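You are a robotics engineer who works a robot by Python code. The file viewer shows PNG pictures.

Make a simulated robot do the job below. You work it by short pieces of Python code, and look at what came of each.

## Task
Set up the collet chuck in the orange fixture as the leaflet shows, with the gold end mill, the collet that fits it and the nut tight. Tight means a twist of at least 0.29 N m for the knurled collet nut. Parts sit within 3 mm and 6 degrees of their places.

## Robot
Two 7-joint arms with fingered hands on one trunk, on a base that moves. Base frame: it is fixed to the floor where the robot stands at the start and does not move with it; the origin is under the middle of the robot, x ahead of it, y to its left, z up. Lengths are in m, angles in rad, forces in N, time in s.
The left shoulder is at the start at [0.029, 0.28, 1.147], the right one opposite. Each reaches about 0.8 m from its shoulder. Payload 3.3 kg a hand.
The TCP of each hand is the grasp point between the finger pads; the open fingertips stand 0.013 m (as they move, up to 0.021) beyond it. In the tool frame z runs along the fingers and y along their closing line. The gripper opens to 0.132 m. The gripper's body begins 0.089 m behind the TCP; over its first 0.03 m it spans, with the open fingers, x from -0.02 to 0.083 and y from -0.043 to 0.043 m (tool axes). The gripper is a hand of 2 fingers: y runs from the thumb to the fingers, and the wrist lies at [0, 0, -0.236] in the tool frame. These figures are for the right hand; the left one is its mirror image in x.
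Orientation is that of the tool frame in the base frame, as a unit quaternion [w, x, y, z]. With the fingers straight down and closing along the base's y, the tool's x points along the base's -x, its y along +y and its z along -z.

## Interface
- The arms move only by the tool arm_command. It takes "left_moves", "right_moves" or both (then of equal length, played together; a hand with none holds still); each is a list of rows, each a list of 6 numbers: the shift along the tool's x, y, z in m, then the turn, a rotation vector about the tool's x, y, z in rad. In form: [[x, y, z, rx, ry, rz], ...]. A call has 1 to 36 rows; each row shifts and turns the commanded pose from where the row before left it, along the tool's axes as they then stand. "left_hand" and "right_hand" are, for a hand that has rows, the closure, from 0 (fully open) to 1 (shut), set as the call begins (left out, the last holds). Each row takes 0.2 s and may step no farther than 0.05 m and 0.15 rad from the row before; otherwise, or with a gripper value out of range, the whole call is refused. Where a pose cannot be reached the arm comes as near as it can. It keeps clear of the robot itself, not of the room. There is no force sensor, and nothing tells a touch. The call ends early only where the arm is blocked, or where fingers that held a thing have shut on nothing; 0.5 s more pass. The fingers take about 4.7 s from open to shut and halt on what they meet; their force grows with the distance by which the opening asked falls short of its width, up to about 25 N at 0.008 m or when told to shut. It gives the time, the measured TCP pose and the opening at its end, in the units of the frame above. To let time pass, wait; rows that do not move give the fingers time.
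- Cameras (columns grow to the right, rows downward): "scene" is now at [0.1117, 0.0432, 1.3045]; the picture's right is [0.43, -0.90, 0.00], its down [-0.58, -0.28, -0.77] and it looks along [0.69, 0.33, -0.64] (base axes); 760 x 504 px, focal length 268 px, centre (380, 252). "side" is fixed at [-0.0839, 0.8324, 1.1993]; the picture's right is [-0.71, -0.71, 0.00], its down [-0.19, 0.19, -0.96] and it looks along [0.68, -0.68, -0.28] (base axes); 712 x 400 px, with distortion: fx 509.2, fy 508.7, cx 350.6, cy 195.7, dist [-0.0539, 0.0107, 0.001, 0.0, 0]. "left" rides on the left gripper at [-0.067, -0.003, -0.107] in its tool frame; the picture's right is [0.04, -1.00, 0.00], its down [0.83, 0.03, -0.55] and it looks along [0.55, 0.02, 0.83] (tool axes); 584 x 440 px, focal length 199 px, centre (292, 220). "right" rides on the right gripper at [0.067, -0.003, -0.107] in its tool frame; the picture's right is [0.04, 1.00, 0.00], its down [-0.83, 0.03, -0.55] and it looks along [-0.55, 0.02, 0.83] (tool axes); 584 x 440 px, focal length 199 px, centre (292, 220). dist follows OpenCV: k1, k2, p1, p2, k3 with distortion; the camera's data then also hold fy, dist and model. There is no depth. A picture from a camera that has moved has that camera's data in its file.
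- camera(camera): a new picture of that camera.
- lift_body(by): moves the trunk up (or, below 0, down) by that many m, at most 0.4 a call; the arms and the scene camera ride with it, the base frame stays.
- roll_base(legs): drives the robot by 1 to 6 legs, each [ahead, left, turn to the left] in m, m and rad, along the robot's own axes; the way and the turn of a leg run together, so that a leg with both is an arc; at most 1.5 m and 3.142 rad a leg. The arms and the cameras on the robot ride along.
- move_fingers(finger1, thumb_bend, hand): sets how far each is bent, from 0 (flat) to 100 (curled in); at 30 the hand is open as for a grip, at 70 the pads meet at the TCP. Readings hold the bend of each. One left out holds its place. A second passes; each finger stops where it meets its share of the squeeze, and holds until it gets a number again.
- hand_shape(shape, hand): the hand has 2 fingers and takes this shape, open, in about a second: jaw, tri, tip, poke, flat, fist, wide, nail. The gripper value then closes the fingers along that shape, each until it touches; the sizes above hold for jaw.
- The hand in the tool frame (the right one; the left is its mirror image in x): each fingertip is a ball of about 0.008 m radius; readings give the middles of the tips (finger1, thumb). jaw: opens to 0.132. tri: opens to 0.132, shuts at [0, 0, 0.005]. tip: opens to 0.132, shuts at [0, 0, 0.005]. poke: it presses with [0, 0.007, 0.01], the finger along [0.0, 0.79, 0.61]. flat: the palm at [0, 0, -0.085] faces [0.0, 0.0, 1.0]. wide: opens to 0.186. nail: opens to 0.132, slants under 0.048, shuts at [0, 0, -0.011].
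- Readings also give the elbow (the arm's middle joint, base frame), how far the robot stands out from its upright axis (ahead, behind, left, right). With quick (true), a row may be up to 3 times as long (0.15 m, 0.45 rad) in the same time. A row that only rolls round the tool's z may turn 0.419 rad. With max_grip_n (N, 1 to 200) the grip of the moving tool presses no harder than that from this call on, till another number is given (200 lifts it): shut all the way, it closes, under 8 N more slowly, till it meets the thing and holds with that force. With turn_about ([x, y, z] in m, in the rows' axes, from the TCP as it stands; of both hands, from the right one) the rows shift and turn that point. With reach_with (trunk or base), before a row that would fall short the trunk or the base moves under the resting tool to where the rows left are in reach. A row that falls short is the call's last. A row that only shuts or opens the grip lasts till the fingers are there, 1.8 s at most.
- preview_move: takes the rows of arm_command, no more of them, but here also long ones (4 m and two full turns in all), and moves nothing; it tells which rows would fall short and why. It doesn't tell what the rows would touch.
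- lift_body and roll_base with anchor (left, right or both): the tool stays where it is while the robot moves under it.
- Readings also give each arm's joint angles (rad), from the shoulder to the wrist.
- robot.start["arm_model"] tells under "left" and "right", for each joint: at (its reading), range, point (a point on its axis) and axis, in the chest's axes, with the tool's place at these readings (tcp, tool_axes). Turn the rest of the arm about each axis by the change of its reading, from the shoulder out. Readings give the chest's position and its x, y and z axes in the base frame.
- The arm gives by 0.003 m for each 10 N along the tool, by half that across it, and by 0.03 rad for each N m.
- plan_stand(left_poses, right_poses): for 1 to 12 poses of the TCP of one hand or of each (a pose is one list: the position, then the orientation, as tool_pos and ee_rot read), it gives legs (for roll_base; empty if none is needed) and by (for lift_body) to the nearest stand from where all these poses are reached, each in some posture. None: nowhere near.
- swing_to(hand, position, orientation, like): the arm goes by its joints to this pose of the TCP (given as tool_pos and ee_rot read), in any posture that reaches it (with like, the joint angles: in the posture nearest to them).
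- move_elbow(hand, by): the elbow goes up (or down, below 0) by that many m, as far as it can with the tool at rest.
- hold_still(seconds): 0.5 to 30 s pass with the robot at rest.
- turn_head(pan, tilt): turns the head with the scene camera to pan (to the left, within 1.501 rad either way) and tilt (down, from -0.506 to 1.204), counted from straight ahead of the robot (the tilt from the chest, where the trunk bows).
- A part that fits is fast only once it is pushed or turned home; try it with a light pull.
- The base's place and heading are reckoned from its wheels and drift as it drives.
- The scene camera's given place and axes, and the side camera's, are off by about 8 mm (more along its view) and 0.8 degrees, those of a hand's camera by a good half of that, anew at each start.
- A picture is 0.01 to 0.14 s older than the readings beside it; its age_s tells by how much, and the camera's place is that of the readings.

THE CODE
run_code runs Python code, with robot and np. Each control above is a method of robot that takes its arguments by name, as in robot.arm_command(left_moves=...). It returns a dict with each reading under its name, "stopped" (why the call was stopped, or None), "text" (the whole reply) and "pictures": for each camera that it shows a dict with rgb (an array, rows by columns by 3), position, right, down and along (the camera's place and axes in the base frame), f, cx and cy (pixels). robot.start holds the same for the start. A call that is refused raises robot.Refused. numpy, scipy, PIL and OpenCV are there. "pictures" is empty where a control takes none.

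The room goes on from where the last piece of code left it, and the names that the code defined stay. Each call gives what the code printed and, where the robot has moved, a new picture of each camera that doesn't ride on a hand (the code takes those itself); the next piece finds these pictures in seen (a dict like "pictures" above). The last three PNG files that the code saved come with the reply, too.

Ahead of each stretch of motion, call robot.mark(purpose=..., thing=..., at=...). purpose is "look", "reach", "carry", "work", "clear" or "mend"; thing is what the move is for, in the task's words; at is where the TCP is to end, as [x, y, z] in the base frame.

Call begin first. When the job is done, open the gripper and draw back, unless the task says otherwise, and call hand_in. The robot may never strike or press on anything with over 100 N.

Request:
begin()

```text
The code runs in /workdir/runs/start0.
clock: 0.0
left_tool_pos: [0.2992, 0.3451, 1.0574]
left_ee_rot: [0.0, -0.001, 1.0, 0.0]
left_gripper_width: 0.1319
left_shape: jaw
left_bend: [30.0, 30.0]
left_fingertips: [[0.0002, 0.0731, 0.0057], [0.0001, -0.0747, 0.0054]]
left_joint angles: [-0.206, 2.428, 0.67, 2.124, -1.253, 0.815, -2.039]
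left_elbow: [0.1047, 0.4582, 1.3634]
right_tool_pos: [0.2801, 0.0434, 1.1774]
right_ee_rot: [-0.001, 0.001, 1.0, -0.001]
right_gripper_width: 0.132
right_shape: jaw
right_bend: [30.0, 30.0]
right_fingertips: [[0.0, 0.0744, 0.0049], [0.0006, -0.0743, 0.005]]
right_joint angles: [2.927, -0.305, -2.337, 1.237, 0.293, 1.503, 2.712]
right_elbow: [0.1147, -0.1758, 1.4067]
trunk travel left (down, up): [-0.429, 0.332]
robot x, y, heading: [-0.0015, 0.0015, -0.002]
stands out: [0.39, 0.28, 0.534, 0.343]
chest position: [0.0108, 0.0027, 1.1468]
chest axes: [[0.9991, -0.0001, -0.0431], [0.0, 1.0, -0.0019], [0.0431, 0.0019, 0.9991]]
head pan, tilt: [0.443, 0.695]
at 0 s; pictures: scene, side
```

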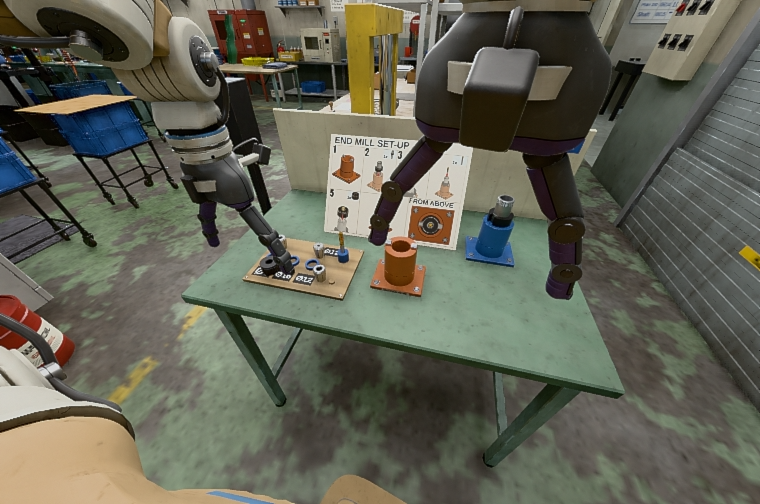

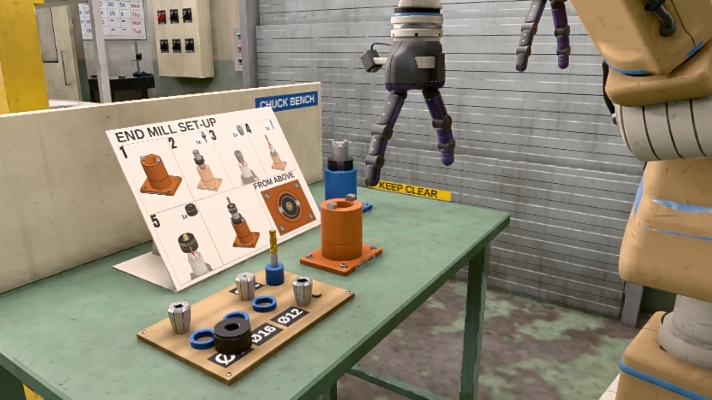

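```python
from PIL import Image
import cv2, os, json
print(robot.start.keys())
print(robot.start['arm_model'])
def sv(p,name,s=2,crop=None):
    im=Image.fromarray(p['rgb'] if isinstance(p,dict) else p)
    if crop: im=im.crop(crop)
    im=im.resize((int(im.width*s),int(im.height*s)),Image.LANCZOS); im.save(name)
P0={}
for c in ['scene','side','left','right']:
    r=robot.camera(camera=c)
    P0[c]=r['pictures'][c]
    print(c,{k:v for k,v in P0[c].items() if k!='rgb'})
print(r['text'])
sv(P0['left'],'l.png'); sv(P0['right'],'r.png'); sv(P0['side'],'s.png',4,(90,90,400,400))
```

```text
dict_keys(['stopped', 'text', 'clock', 'left_tool_pos', 'left_ee_rot', 'left_gripper_width', 'left_shape', 'left_bend', 'left_fingertips', 'left_joint angles', 'left_elbow', 'right_tool_pos', 'right_ee_rot', 'right_gripper_width', 'right_shape', 'right_bend', 'right_fingertips', 'right_joint angles', 'right_elbow', 'trunk travel left (down, up)', 'robot x, y, heading', 'stands out', 'chest position', 'chest axes', 'head pan, tilt', 'pictures', 'arm_model'])
{'left': {'at': [-0.20682, 2.42828, 0.67003, 2.12494, -1.25245, 0.81559, -2.03889], 'range': [[-1.15192, 2.96706], [-0.40143, 2.56563], [-2.56563, 2.56563], [0.03491, 2.51327], [-1.46608, 1.46608], [-2.00713, 2.00713], [-3.00197, 3.00197]], 'point': [[0.017, 0.212, 0.0013], [0.017, 0.2781, 0.0014], [0.0304, 0.3351, 0.0662], [0.0857, 0.4549, 0.2241], [0.2292, 0.3165, 0.2083], [0.2774, 0.3399, 0.162], [0.2799, 0.3401, 0.1071]], 'axis': [[0.0001, -1.0, -0.0019], [0.9792, 0.0005, -0.2028], [-0.1533, -0.653, -0.7417], [0.5041, 0.5939, -0.6271], [-0.5776, -0.308, -0.756], [-0.452, 0.8918, -0.018], [-0.0454, -0.0028, 0.999]], 'slides': [False, False, False, False, False, False, False], 'tcp': [0.2881, 0.3406, -0.0741], 'tool_axes': [[-0.999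, -0.0013, -0.0454], [-0.0015, 1.0, 0.0028], [0.0454, 0.0028, -0.999]]}, 'right': {'at': [2.92604, -0.30613, -2.33717, 1.23814, 0.29322, 1.50325, 2.71154], 'range': [[-1.15192, 2.96706], [-0.40143, 2.56563], [-2.56563, 2.56563], [0.03491, 2.51327], [-1.46608, 1.46608], [-2.00713, 2.00713], [-3.00197, 3.00197]], 'point': [[0.0171, -0.2163, 0.0004], [0.0171, -0.2824, 0.0003], [0.0347, -0.2562, 0.0818], [0.0936, -0.1756, 0.2617], [0.2245, -0.0259, 0.2834], [0.2541, 0.0383, 0.2801], [0.2565, 0.0385, 0.2252]], 'axis': [[0.0001, -1.0, -0.0019], [0.9774, 0.0005, -0.2113], [0.2015, 0.2997, 0.9325], [-0.7484, 0.6613, -0.0508], [-0.016, 0.0586, 0.9982], [-0.9081, 0.4169, -0.039], [0.0442, 0.0028, -0.999]], 'slides': [False, False, False, False, False, False, False], 'tcp': [0.2645, 0.039, 0.044], 'tool_axes': [[-0.999, 0.0, -0.0442], [-0.0001, 1.0, 0.0028], [0.0442, 0.0028, -0.999]]}}
scene {'position': array([0.1117, 0.0432, 1.3045]), 'right': array([ 4.294e-01, -9.031e-01,  6.000e-04]), 'down': array([-0.58  , -0.2763, -0.7664]), 'along': array([ 0.6923,  0.3287, -0.6424]), 'f': 267.9, 'cx': 380.0, 'cy': 252.0, 'age_s': 0.106}
side {'position': array([-0.0839,  0.8324,  1.1993]), 'right': array([-0.7059, -0.7083,  0.    ]), 'down': array([-0.1948,  0.1941, -0.9615]), 'along': array([ 0.681 , -0.6787, -0.275 ]), 'f': 509.2, 'cx': 350.6, 'cy': 195.7, 'fy': 508.7, 'dist': array([-0.0539,  0.0107,  0.001 ,  0.    ,  0.    ]), 'model': 'radial', 'age_s': 0.099}
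left {'position': array([0.3645, 0.3424, 1.1641]), 'right': array([-3.990e-02, -9.992e-01,  1.000e-04]), 'down': array([-0.8323,  0.0334,  0.5532]), 'along': array([-0.5528,  0.022 , -0.833 ]), 'f': 199.1, 'cx': 292.0, 'cy': 220.0, 'age_s': 0.096}
right {'position': array([0.2149, 0.0422, 1.2852]), 'right': array([-0.0406,  0.9992, -0.0011]), 'down': array([0.8333, 0.0345, 0.5517]), 'along': array([ 0.5514,  0.0214, -0.834 ]), 'f': 199.1, 'cx': 292.0, 'cy': 220.0, 'age_s': 0.113}
taken
at 0 s; pictures: l.png, r.png, s.png
```

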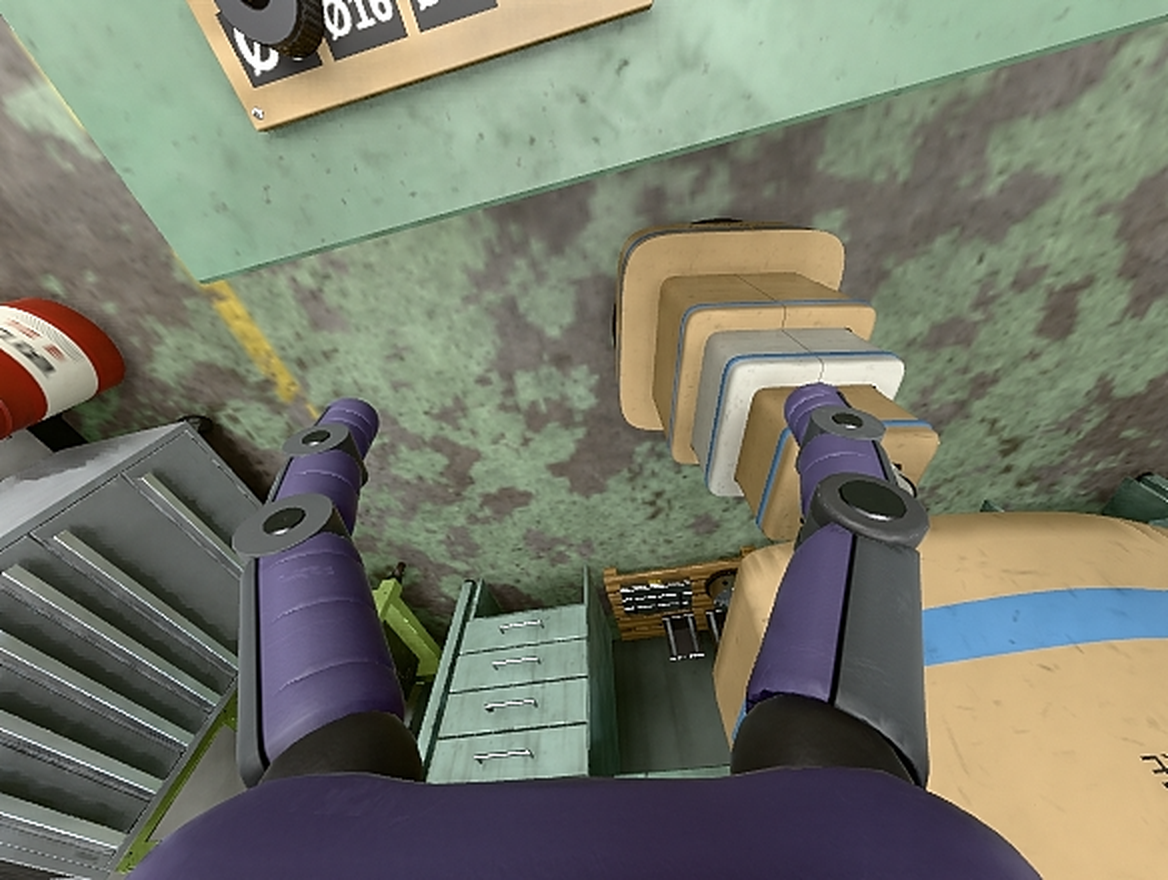

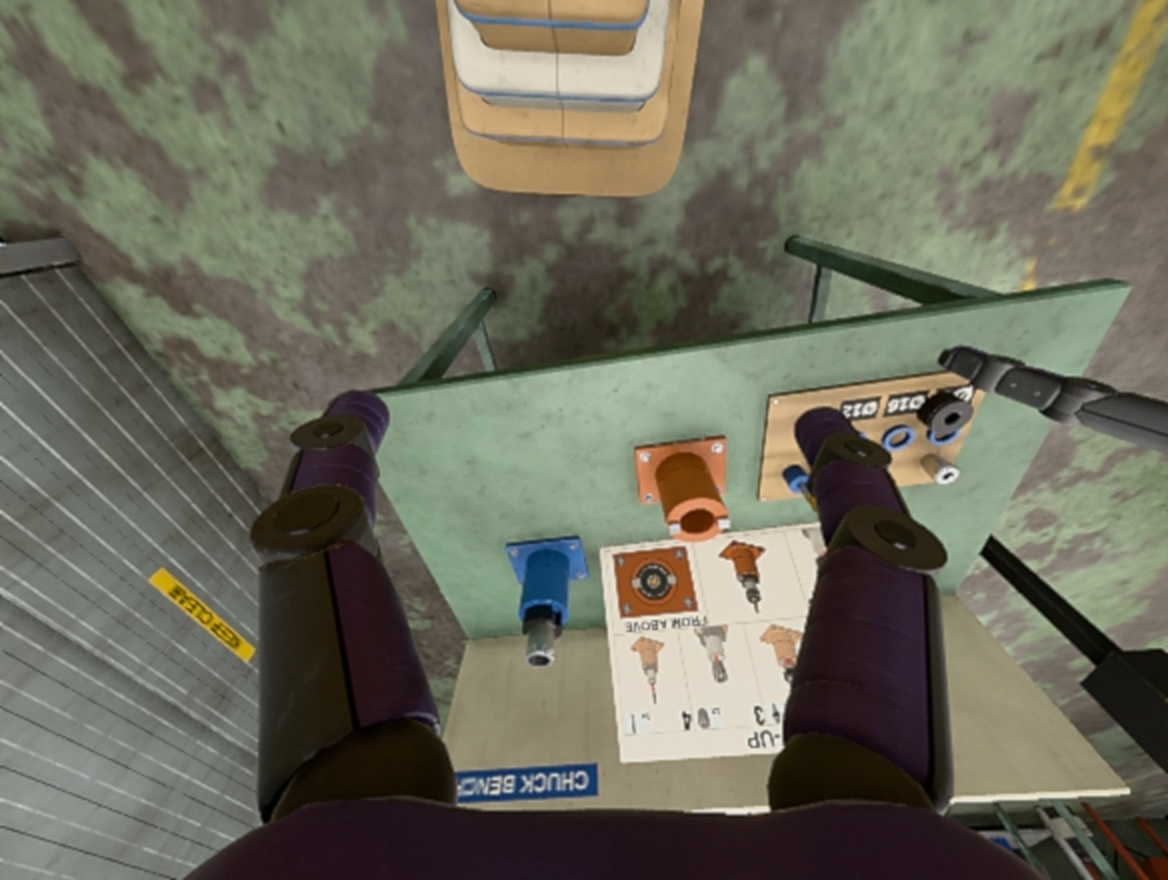

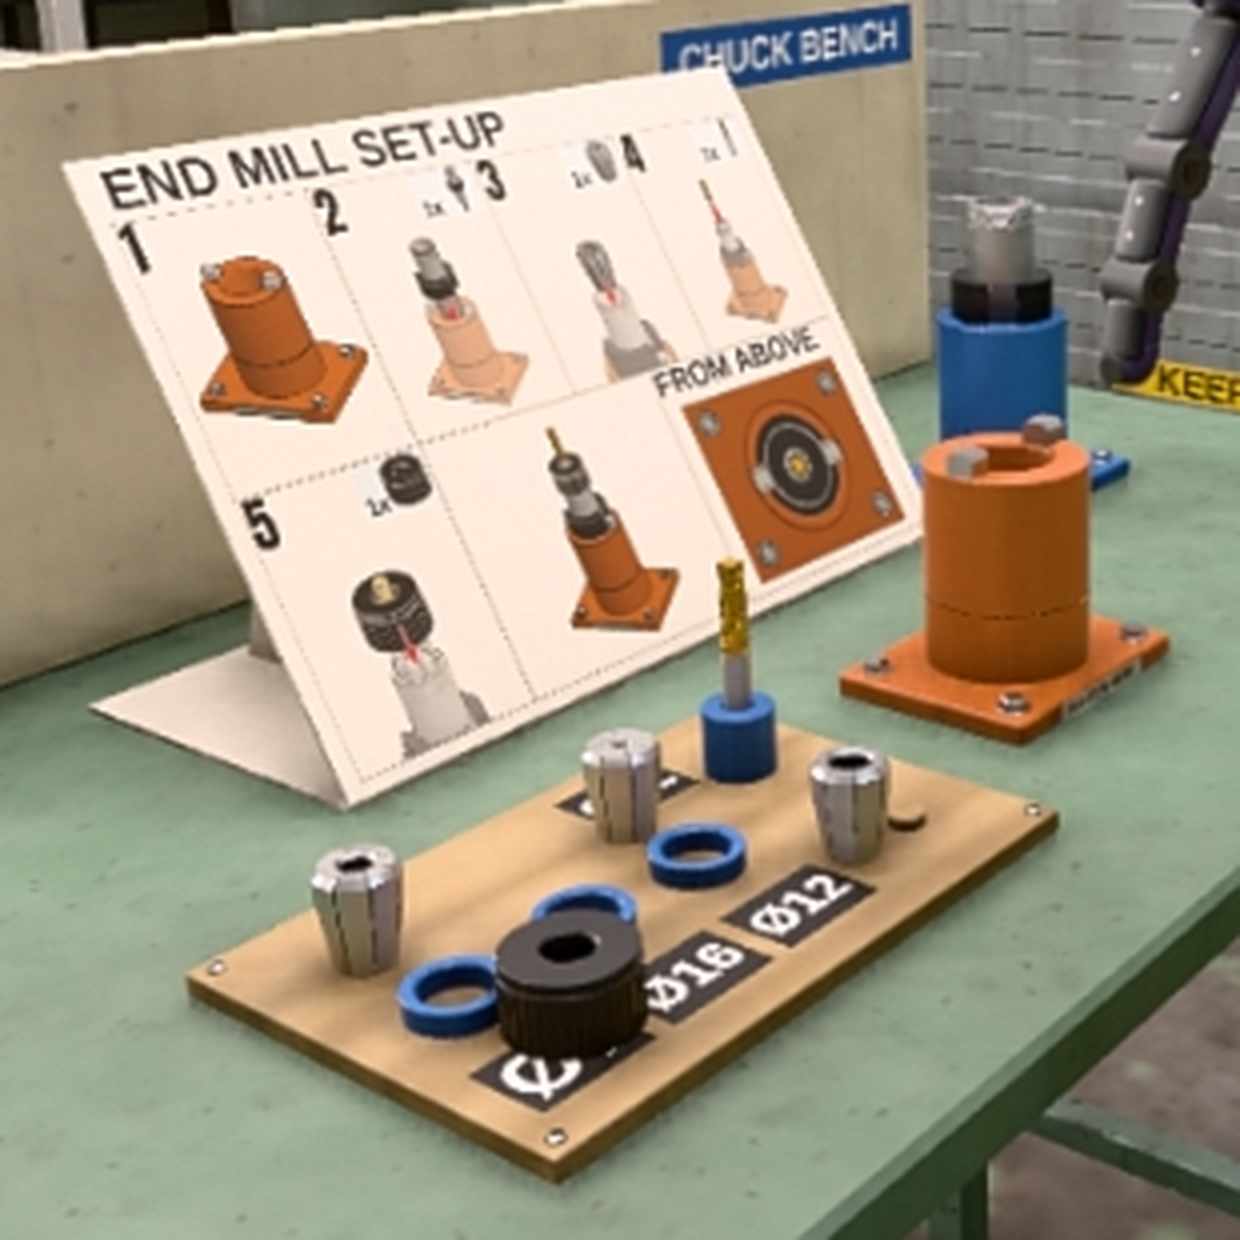

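```python
def shot(c,n=8):
    ims=[];
    for i in range(n):
        p=robot.camera(camera=c)['pictures'][c]; ims.append(p['rgb'].astype(float))
    p=dict(p); print(c,'std',np.std(ims,axis=0).mean()); p['rgb']=np.clip(np.mean(ims,axis=0)+.5,0,255).astype(np.uint8); return p
for c in ['scene','side','right']:
    P0[c]=shot(c,6)
print(robot.camera(camera='side').get('clock'))
sv(P0['scene'],'a.png',5,(230,120,530,320)); sv(P0['side'],'b.png',8,(150,215,340,375)); sv(P0['right'],'c.png',5,(240,170,500,390))
```

```text
scene std 0.6615334906896476
side std 0.6645552318952884
right std 3.0197345096835835
None
at 0 s; pictures: a.png, b.png, c.png
```

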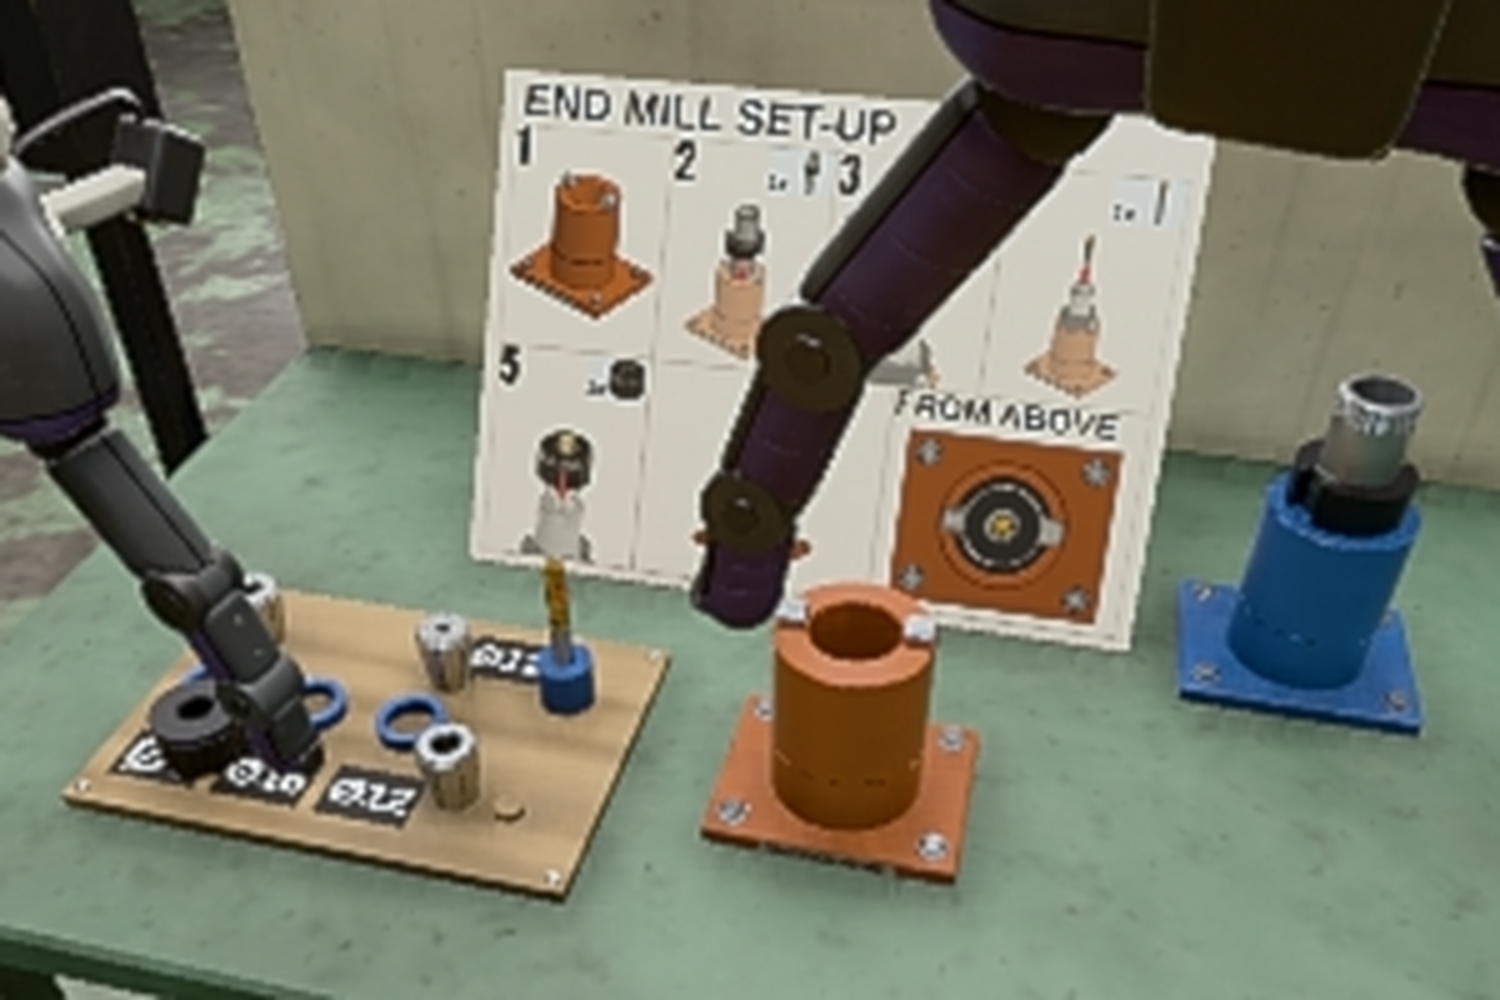

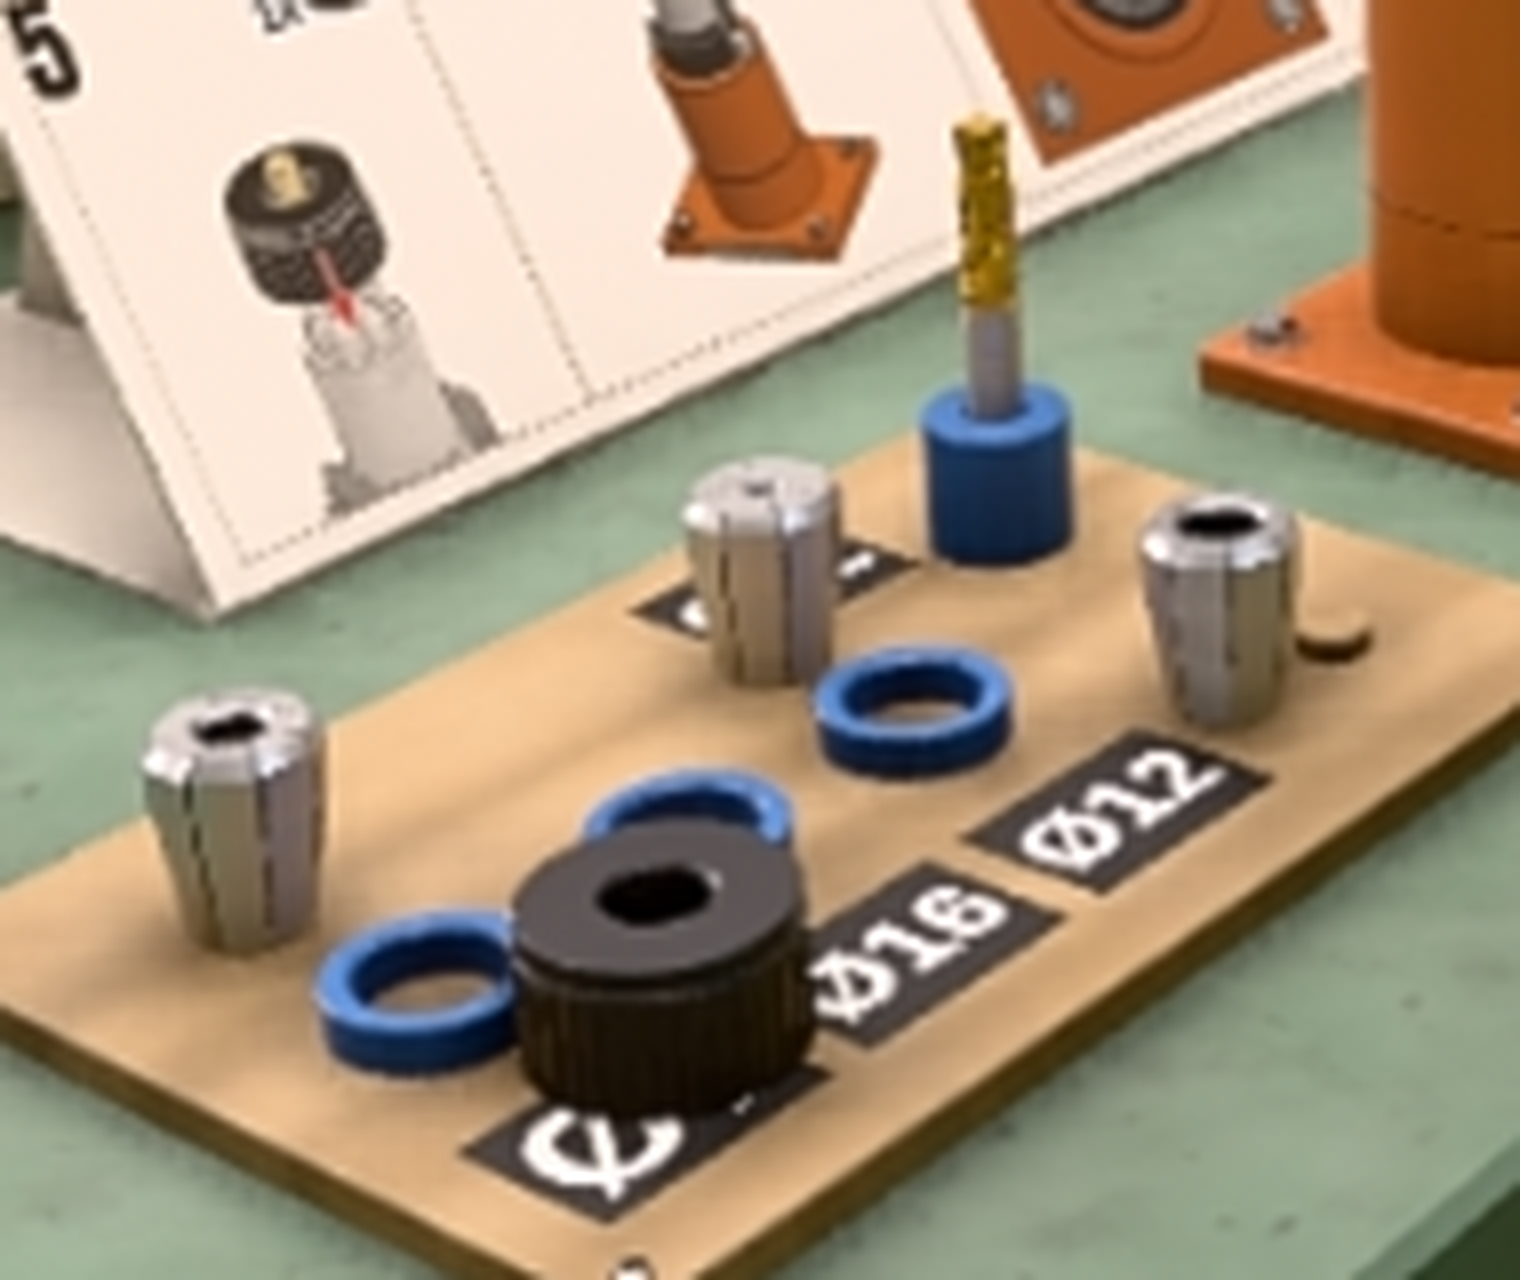

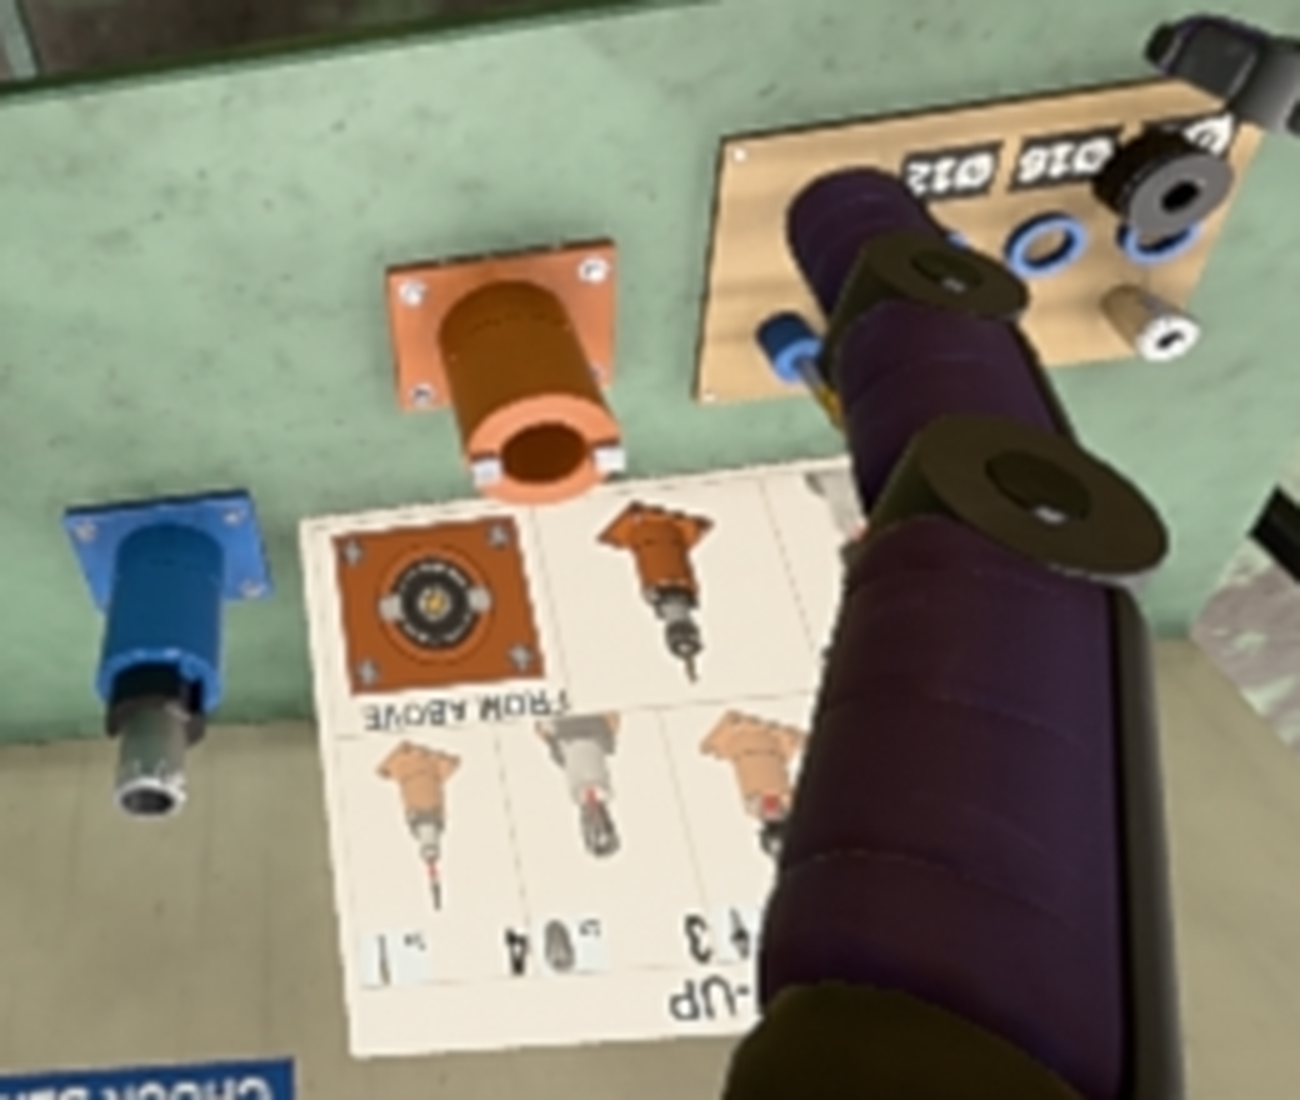

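```python
from scipy.spatial.transform import Rotation as Rot
from scipy.optimize import least_squares
np.set_printoptions(precision=4,suppress=True,linewidth=150)
def Rc(p): return np.array([p['right'],p['down'],p['along']]).T
def ray(p,u,v):
    x=(u-p['cx'])/p['f']; y=(v-p['cy'])/p.get('fy',p['f'])
    if 'dist' in p:
        x,y=cv2.undistortPoints(np.array([[[x,y]]],float),np.eye(3),np.array(p['dist']))[0,0]
    d=Rc(p)@np.array([x,y,1]); return np.array(p['position']),d/np.linalg.norm(d)
def proj(p,X):
    X=np.atleast_2d(X); c=(X-p['position'])@Rc(p); x=c[:,0]/c[:,2]; y=c[:,1]/c[:,2]
    if 'dist' in p:
        k1,k2,p1,p2,k3=p['dist']; r2=x*x+y*y; s=1+k1*r2+k2*r2**2+k3*r2**3
        x,y=x*s+2*p1*x*y+p2*(r2+2*x*x),y*s+p1*(r2+2*y*y)+2*p2*x*y
    return np.stack([p['cx']+p['f']*x,p['cy']+p.get('fy',p['f'])*y],1)
def tri(obs):
    A=np.zeros((3,3));b=np.zeros(3)
    for p,uv in obs:
        o,d=ray(p,*uv); M=np.eye(3)-np.outer(d,d); A+=M;b+=M@o
    return np.linalg.solve(A,b)
def onz(p,uv,z):
    o,d=ray(p,*uv); return o+d*(z-o[2])/d[2]
A=lambda x,y:('scene',(230+x/5,120+y/5)); S=lambda x,y:('side',(90+x/4,90+y/4)); B=lambda x,y:('side',(150+x/8,215+y/8)); C=lambda x,y:('right',(240+x/5,170+y/5)); L=lambda x,y:('left',(x/2,y/2)); R2=lambda x,y:('right',(x/2,y/2))
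pts={'tFL':[A(85,785),S(555,1137),L(258,114)],'tFR':[A(553,877),S(1033,809),C(740,154)],'tBR':[A(655,657),C(709,397)],
'oFL':[A(733,810),S(1013,702),C(593,268)],'oFR':[A(932,846),S(1133,630),C(413,292)],'oBR':[A(951,738),C(422,393)],'oBL':[A(765,708),S(875,664)],
'keyL':[A(792,606),S(966,454),C(608,459)],'keyR':[A(920,626),S(1043,422),C(486,472)],
'hold':[A(1380,391),S(1001,205),C(150,798)],
'nut':[A(196,706),B(657,896),C(1181,196),L(256,-2)],
'colM':[B(229,729),C(1171,339)],'colL':[A(445,741),B(1218,523)],'colS':[A(441,630),B(759,487)],
'mill':[A(553,562),B(980,122)],
'tabFL':[('scene',(182,294)),L(202,280),R2(1131,285)],'tabFR':[('scene',(624,392)),('side',(510,212))],
'pin':[A(508,806),B(1333,626)]}
for k,o in pts.items():
    X=tri([(P0[c],uv) for c,uv in o]); print(k,X,[np.round(proj(P0[c],X)[0]-uv,1) for c,uv in o])
def adj(p,d):
    q=dict(p); R=Rc(p)@Rot.from_rotvec(d[3:]).as_matrix(); q['position']=p['position']+Rc(p)@d[:3]; q['right'],q['down'],q['along']=R.T; return q
cams=['scene','side','left','right']; names=list(pts)
sig={'scene':[.005,.005,.008,.008,.008,.008],'side':[.005,.005,.008,.008,.008,.008],'left':[.003,.003,.004,.005,.005,.005],'right':[.003,.003,.004,.005,.005,.005]}
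def res(x):
    r=[]; Q={c:adj(P0[c],x[6*i:6*i+6]) for i,c in enumerate(cams)}
    for i,c in enumerate(cams): r+=list(x[6*i:6*i+6]/sig[c])
    for j,k in enumerate(names):
        X=x[24+3*j:27+3*j]
        for c,uv in pts[k]: r+=list((proj(Q[c],X)[0]-uv)/0.5)
    return np.array(r)
x0=np.r_[np.zeros(24),np.concatenate([tri([(P0[c],uv) for c,uv in pts[k]]) for k in names])]
s=least_squares(res,x0,loss='soft_l1',x_scale=0.005); print(s.cost); print(s.x[:24].reshape(4,6))
W={k:s.x[24+3*j:27+3*j] for j,k in enumerate(names)}; D={c:s.x[6*i:6*i+6] for i,c in enumerate(cams)}
for k in W: print(k,W[k])
```

```text
tFL [0.4054 0.5599 0.8153] [array([ 0.2, -0.9]), array([-1.4,  0.2]), array([3.1, 2.6])]
tFR [0.4504 0.305  0.8209] [array([ 0.7, -0.2]), array([0.1, 0.3]), array([ 0.6, -0.2])]
tBR [0.6666 0.3715 0.7676] [array([0.3, 0.3]), array([0.3, 0.2])]
oFL [0.5233 0.2443 0.8253] [array([ 1.3, -0.3]), array([0.6, 0.8]), array([1.2, 0. ])]
oFR [0.5411 0.146  0.8277] [array([ 1.9, -0.3]), array([0.4, 0.5]), array([ 1.6, -0.3])]
oBR [0.6467 0.1696 0.7954] [array([1.6, 0.7]), array([1.4, 0.2])]
oBL [0.5955 0.264  0.828 ] [array([ 0. , -0.7]), array([0.7, 0.8])]
keyL [0.5652 0.2326 0.9295] [array([ 1.8, -1.3]), array([0.7, 1.3]), array([ 1.5, -0.6])]
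keyR [0.5752 0.1734 0.9308] [array([ 2. , -1.4]), array([0.7, 1.2]), array([ 1.6, -0.7])]
hold [0.7732 0.0106 0.9907] [array([ 3.4, -1.6]), array([0.6, 1.1]), array([ 2.6, -0.9])]
nut [0.4528 0.5205 0.8453] [array([-0.1, -0.6]), array([-0. ,  0.1]), array([-0.6, -0.1]), array([0.3, 0.9])]
colM [0.5357 0.5538 0.8571] [array([0., 0.]), array([0., 0.])]
colL [0.4753 0.3793 0.8582] [array([ 0. , -0.4]), array([0.4, 0.5])]
colS [0.5484 0.4338 0.8577] [array([ 0., -1.]), array([1. , 1.4])]
mill [0.5633 0.3668 0.9131] [array([ 0. , -0.9]), array([0.8, 1.2])]
tabFL [0.2991 0.6813 0.7957] [array([-1.4,  0.2]), array([0.1, 1.6]), array([-3.3,  1.9])]
tabFR [ 0.4634 -0.2464  0.8315] [array([0.3, 1.3]), array([-0.7, -0.5])]
pin [0.4773 0.349  0.8248] [array([ 0. , -0.4]), array([0.4, 0.5])]
13.91421361593482
[[ 0.0039 -0.0003 -0.0138 -0.0003  0.0032  0.0031]
 [-0.0034  0.0031 -0.0012 -0.0059 -0.0014  0.003 ]
 [ 0.0019  0.0021 -0.0033 -0.0011  0.0042 -0.0028]
 [ 0.0023 -0.0007  0.0066 -0.0005 -0.0011  0.0005]]
tFL [0.4076 0.5656 0.8091]
tFR [0.4558 0.3071 0.811 ]
tBR [0.6353 0.3473 0.801 ]
oFL [0.5308 0.2452 0.8149]
oFR [0.5497 0.1448 0.816 ]
oBR [0.6189 0.1586 0.8243]
oBL [0.6074 0.2624 0.8161]
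keyL [0.5734 0.233  0.9211]
keyR [0.5842 0.1726 0.9217]
hold [0.7891 0.0044 0.9811]
nut [0.4555 0.5246 0.8378]
colM [0.5409 0.5581 0.8489]
colL [0.4815 0.3819 0.8493]
colS [0.5564 0.4369 0.8499]
mill [0.5723 0.3683 0.9051]
tabFL [0.2987 0.6806 0.7955]
tabFR [ 0.4808 -0.2761  0.8076]
pin [0.4841 0.3508 0.8147]
at 0 s; pictures: none, as the robot has not moved
```

```python
def q2R(q): return Rot.from_quat([q[1],q[2],q[3],q[0]]).as_matrix()
def R2q(R):
    q=Rot.from_matrix(R).as_quat(); return [float(q[3]),float(q[0]),float(q[1]),float(q[2])]
Rdown=np.diag([-1.,1,-1])
def Rd(yaw,tilt=0): # yaw about world z (deg); tilt about tool y (deg)
    return Rot.from_euler('z',yaw,degrees=True).as_matrix()@Rdown@Rot.from_euler('y',tilt,degrees=True).as_matrix()
def pose(p,R): return [float(a) for a in p]+R2q(R)
r=robot.plan_stand(right_poses=[pose([.789,.004,.96],Rd(0)),pose([.789,.004,1.09],Rd(0)),pose([.579,.203,1.09],Rd(0)),pose([.579,.203,.96],Rd(0))],
 left_poses=[pose([.541,.558,.84],Rd(0)),pose([.455,.525,.825],Rd(0)),pose([.572,.368,.89],Rd(0)),pose([.579,.203,1.08],Rd(0)),pose([.579,.203,.98],Rd(0))])
print(r)
sv(P0['left'],'a.png',4,(290,90,584,380)); sv(P0['side'],'b.png',3,(480,0,712,400)); sv(P0['right'],'c.png',4,(180,0,480,200))
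for nm,uv in [('legFR',(488,465)),('legFL',(281,405))]: print(nm,onz(adj(P0['scene'],D['scene']),uv,0))
```

```text
{'stopped': None, 'text': 'legs: None\nby: None', 'legs': None, 'by': None, 'pictures': {}}
legFR [ 0.5265 -0.2342  0.    ]
legFL [0.3522 0.6478 0.    ]
at 0 s; pictures: scene, side, a.png, b.png, c.png
```

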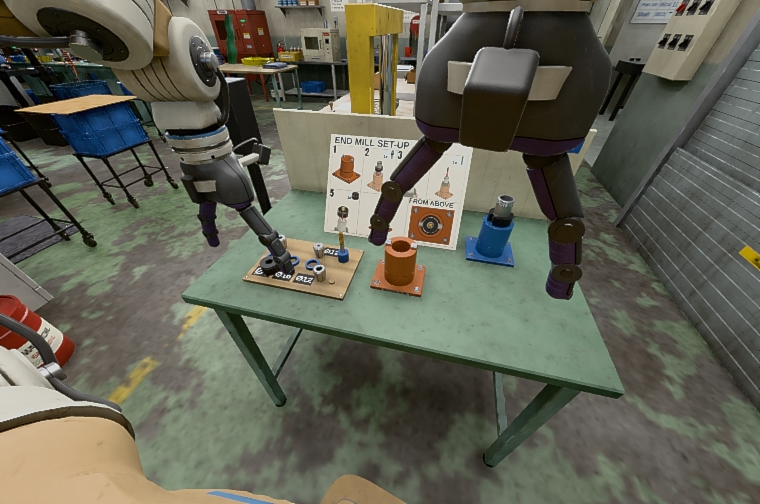

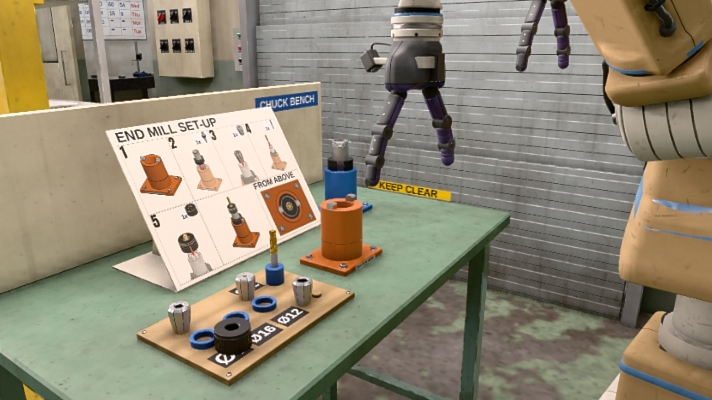

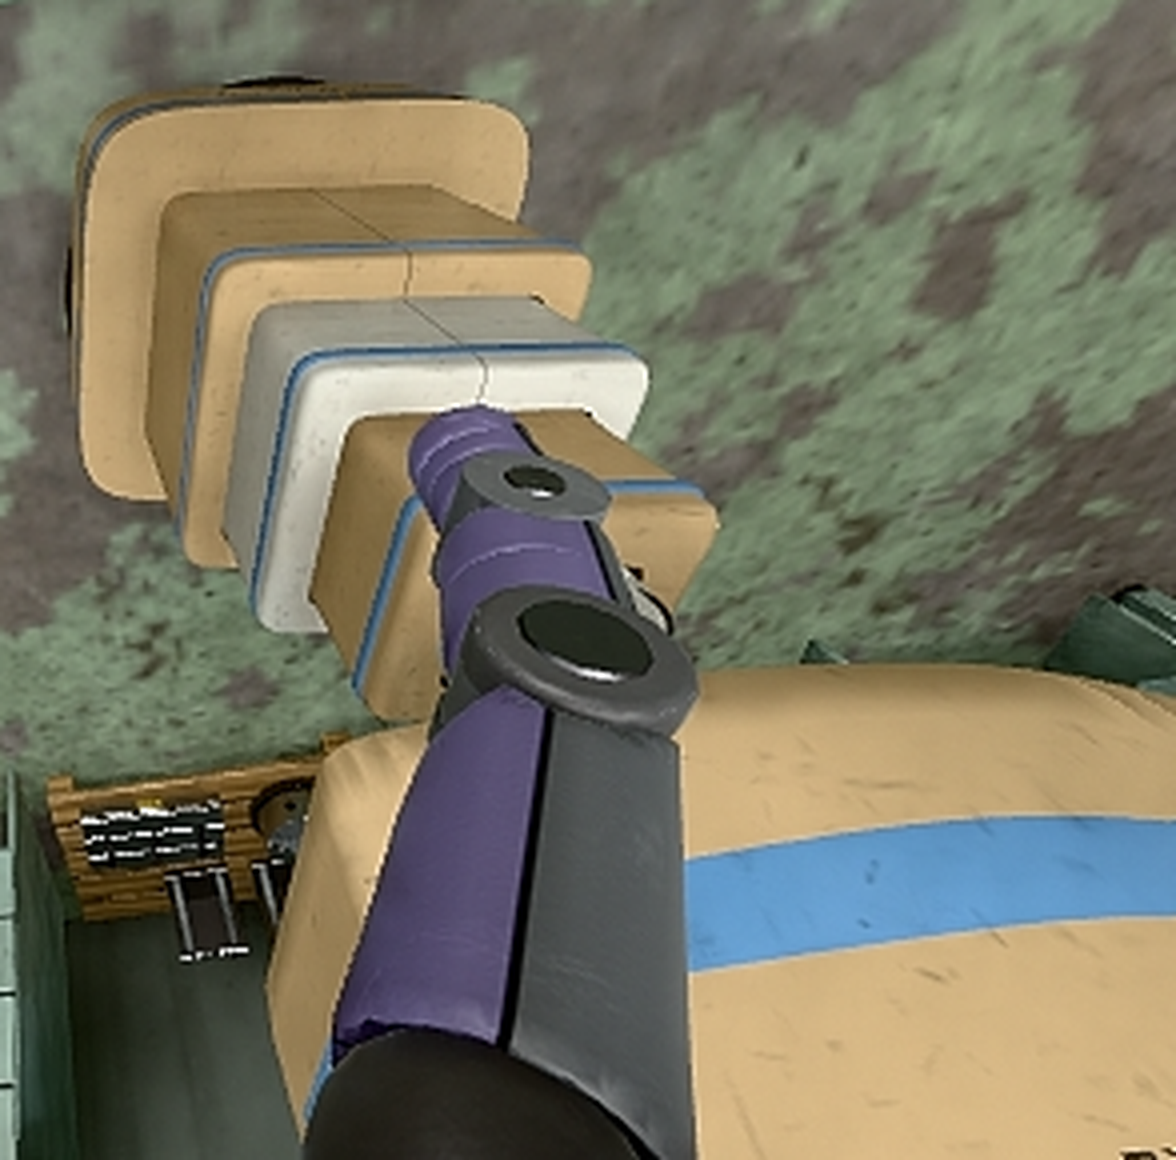

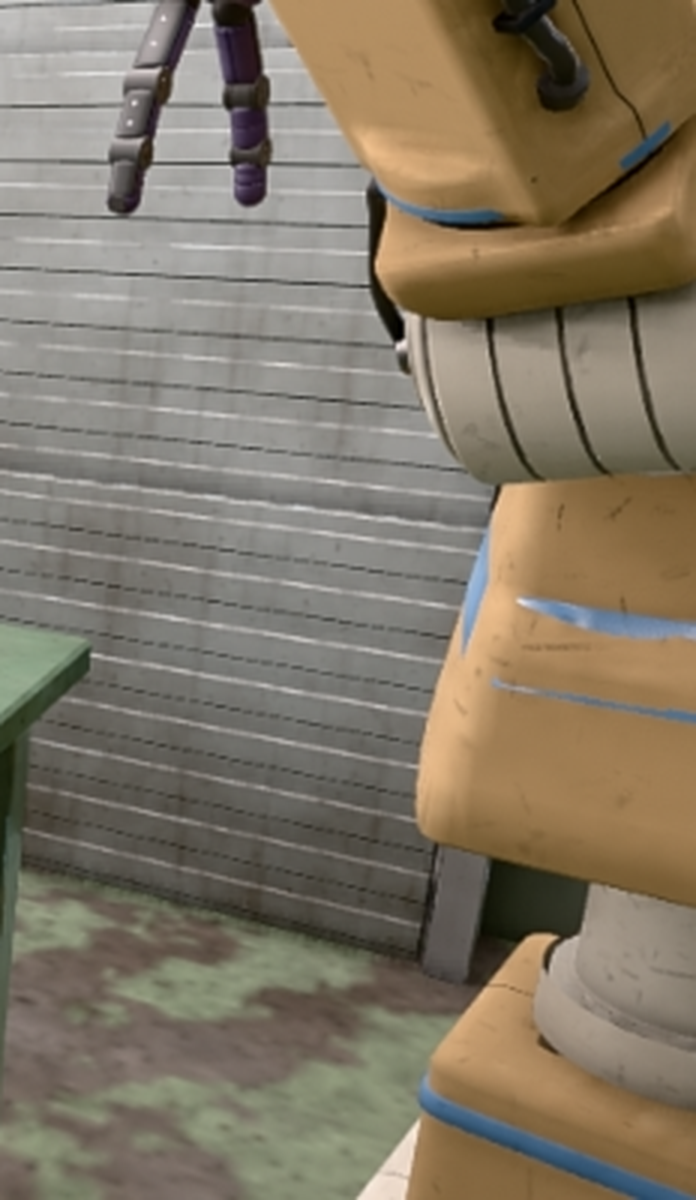

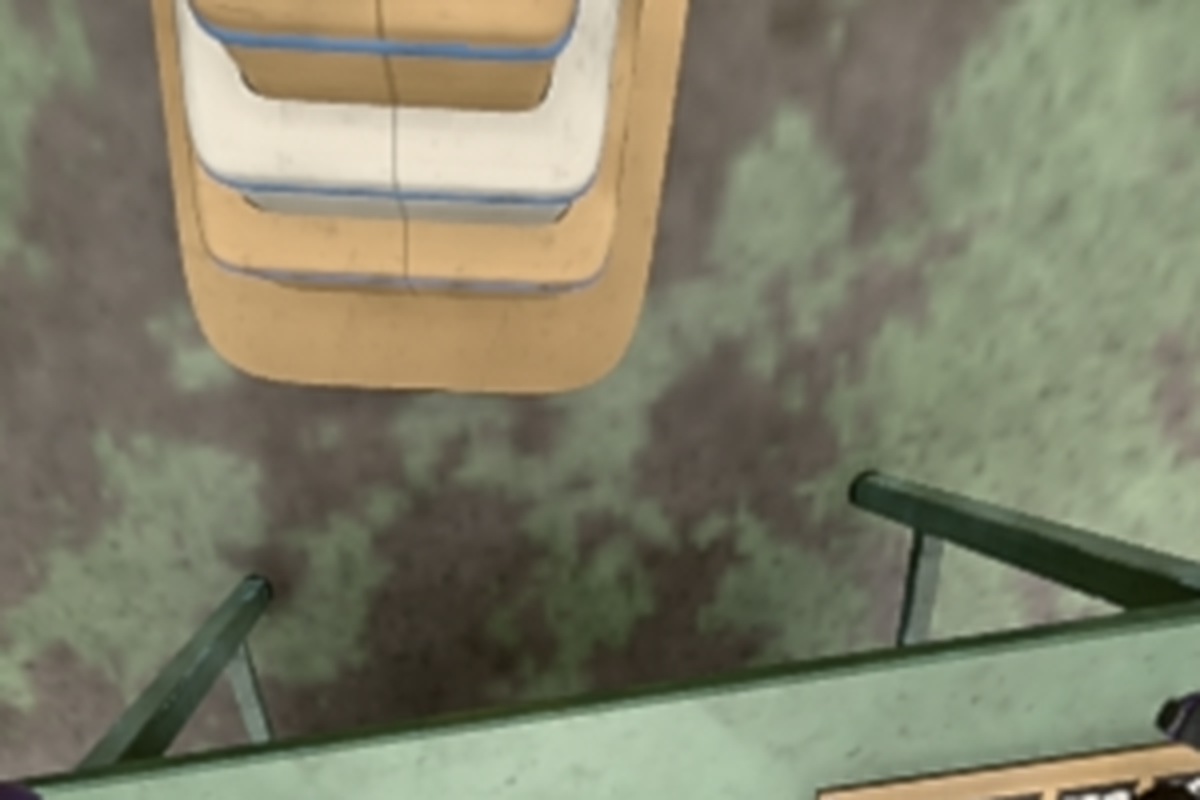

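```python
for a,b in [((478,350),(398,193)),((402,246),(408,280)),((406,298),(405,217))]:
    print(tri([(P0['left'],(290+a[0]/4,90+a[1]/4)),(P0['right'],(180+b[0]/4,b[1]/4))]))
print(tri([(P0['side'],(480+480/3,985/3)),(P0['right'],(180+385/4,40/4))]))
AM=robot.start['arm_model']
def rotm(a,t):
    a=np.array(a)/np.linalg.norm(a); K=np.array([[0,-a[2],a[1]],[a[2],0,-a[0]],[-a[1],a[0],0]]); return np.eye(3)+np.sin(t)*K+(1-np.cos(t))*K@K
def fk(h,q,full=False):
    m=AM[h]; R=np.eye(3); t=np.zeros(3); ps=[];ax=[]
    for i in range(7):
        p=np.array(m['point'][i]); ps.append(R@p+t); ax.append(R@np.array(m['axis'][i])); Ri=rotm(m['axis'][i],q[i]-m['at'][i])
        t=t+R@(p-Ri@p); R=R@Ri
    T=R@np.array(m['tcp'])+t; Rt=R@np.array(m['tool_axes']).T
    return (T,Rt,np.array(ps),np.array(ax)) if full else (T,Rt)
st=robot.start
Cp=np.array(st['chest position']); CR=np.array(st['chest axes']).T
for h in ['left','right']:
    T,Rt,ps,ax=fk(h,st[h+'_joint angles'],True); print(Cp+CR@T,st[h+'_tool_pos'],(CR@Rt).round(3)); print(np.linalg.norm(ps[3]-ps[1]),np.linalg.norm(ps[5]-ps[3]),np.linalg.norm(ps[5]-ps[1]))
    for e in [0.035,.3,.6,1,1.5,2,2.5]:
        q=np.array(st[h+'_joint angles']);q[3]=e; ps=fk(h,q,True)[2]; print(e,np.linalg.norm(ps[5]-ps[1]).round(3),end='; ')
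    print(); print(fk(h,np.zeros(7),True))
for kw in [dict(right_poses=[pose([.789,.004,.96],Rd(0)),pose([.789,.004,1.09],Rd(0)),pose([.579,.203,1.09],Rd(0)),pose([.579,.203,.96],Rd(0))]),
 dict(left_poses=[pose([.541,.558,.84],Rd(0)),pose([.455,.525,.825],Rd(0)),pose([.572,.368,.89],Rd(0)),pose([.579,.203,1.08],Rd(0)),pose([.579,.203,.98],Rd(0))])]:
    print(robot.plan_stand(**kw)['text'])
```

```text
[0.1298 0.0051 0.6056]
[0.1653 0.0057 0.4519]
[0.1274 0.0039 0.4774]
[0.0947 0.0072 0.7762]
[0.2958 0.3433 1.0601] [0.2992, 0.3451, 1.0574] [[-1.    -0.002  0.004]
 [-0.002  1.     0.001]
 [-0.004  0.001 -1.   ]]
0.2925290070312714 0.23198202444166663 0.3122983035646228
0.035 0.517; 0.3 0.519; 0.6 0.51; 1 0.482; 1.5 0.421; 2 0.336; 2.5 0.235; 
(array([ 0.019 ,  0.2796, -0.7949]), array([[-0.0002,  1.    ,  0.0026],
       [ 1.    ,  0.0003,  0.0019],
       [ 0.0019,  0.0026, -1.    ]]), array([[ 0.017 ,  0.212 ,  0.0013],
       [ 0.017 ,  0.2781,  0.0014],
       [ 0.0172,  0.2783, -0.0859],
       [ 0.0461,  0.2787, -0.2897],
       [ 0.0183,  0.279 , -0.4877],
       [ 0.0184,  0.2792, -0.5585],
       [ 0.0185,  0.2793, -0.6135]]), array([[ 0.0001, -1.    , -0.0019],
       [ 1.    ,  0.0001,  0.0026],
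       [-0.0026, -0.0018,  1.    ],
       [ 0.0002, -1.    , -0.0018],
       [ 1.    ,  0.0002,  0.0026],
       [ 0.0002, -1.    , -0.0019],
       [-0.0026, -0.0019,  1.    ]]))
[0.2772 0.0419 1.1802] [0.2801, 0.0434, 1.1774] [[-1.     0.001  0.003]
 [ 0.001  1.     0.003]
 [-0.003  0.003 -1.   ]]
0.2925550377619719 0.2680556007186219 0.4873003613918181
0.035 0.558; 0.3 0.56; 0.6 0.549; 1 0.517; 1.5 0.447; 2 0.35; 2.5 0.232; 
(array([ 0.019 , -0.2809, -0.796 ]), array([[-0.0001,  1.    ,  0.0024],
       [ 1.    ,  0.    ,  0.002 ],
       [ 0.002 ,  0.0024, -1.    ]]), array([[ 0.0171, -0.2163,  0.0004],
       [ 0.0171, -0.2824,  0.0003],
       [ 0.0174, -0.2822, -0.0871],
       [ 0.0462, -0.2819, -0.2909],
       [ 0.0183, -0.2814, -0.4889],
       [ 0.0185, -0.2813, -0.5597],
       [ 0.0186, -0.2812, -0.6147]]), array([[ 0.0001, -1.    , -0.0019],
       [-1.    , -0.0001, -0.0026],
       [ 0.0026,  0.002 , -1.    ],
       [ 0.0001, -1.    , -0.002 ],
       [-1.    , -0.0001, -0.0024],
       [ 0.0001, -1.    , -0.002 ],
       [ 0.0024,  0.002 , -1.    ]]))
legs: [[0.225, 0.15, 0.0], [0.0, 0.0, 0.524]]
by: 0.0
legs: [[0.15, 0.0, 0.0]]
by: 0.0
at 0 s; pictures: scene, side
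```

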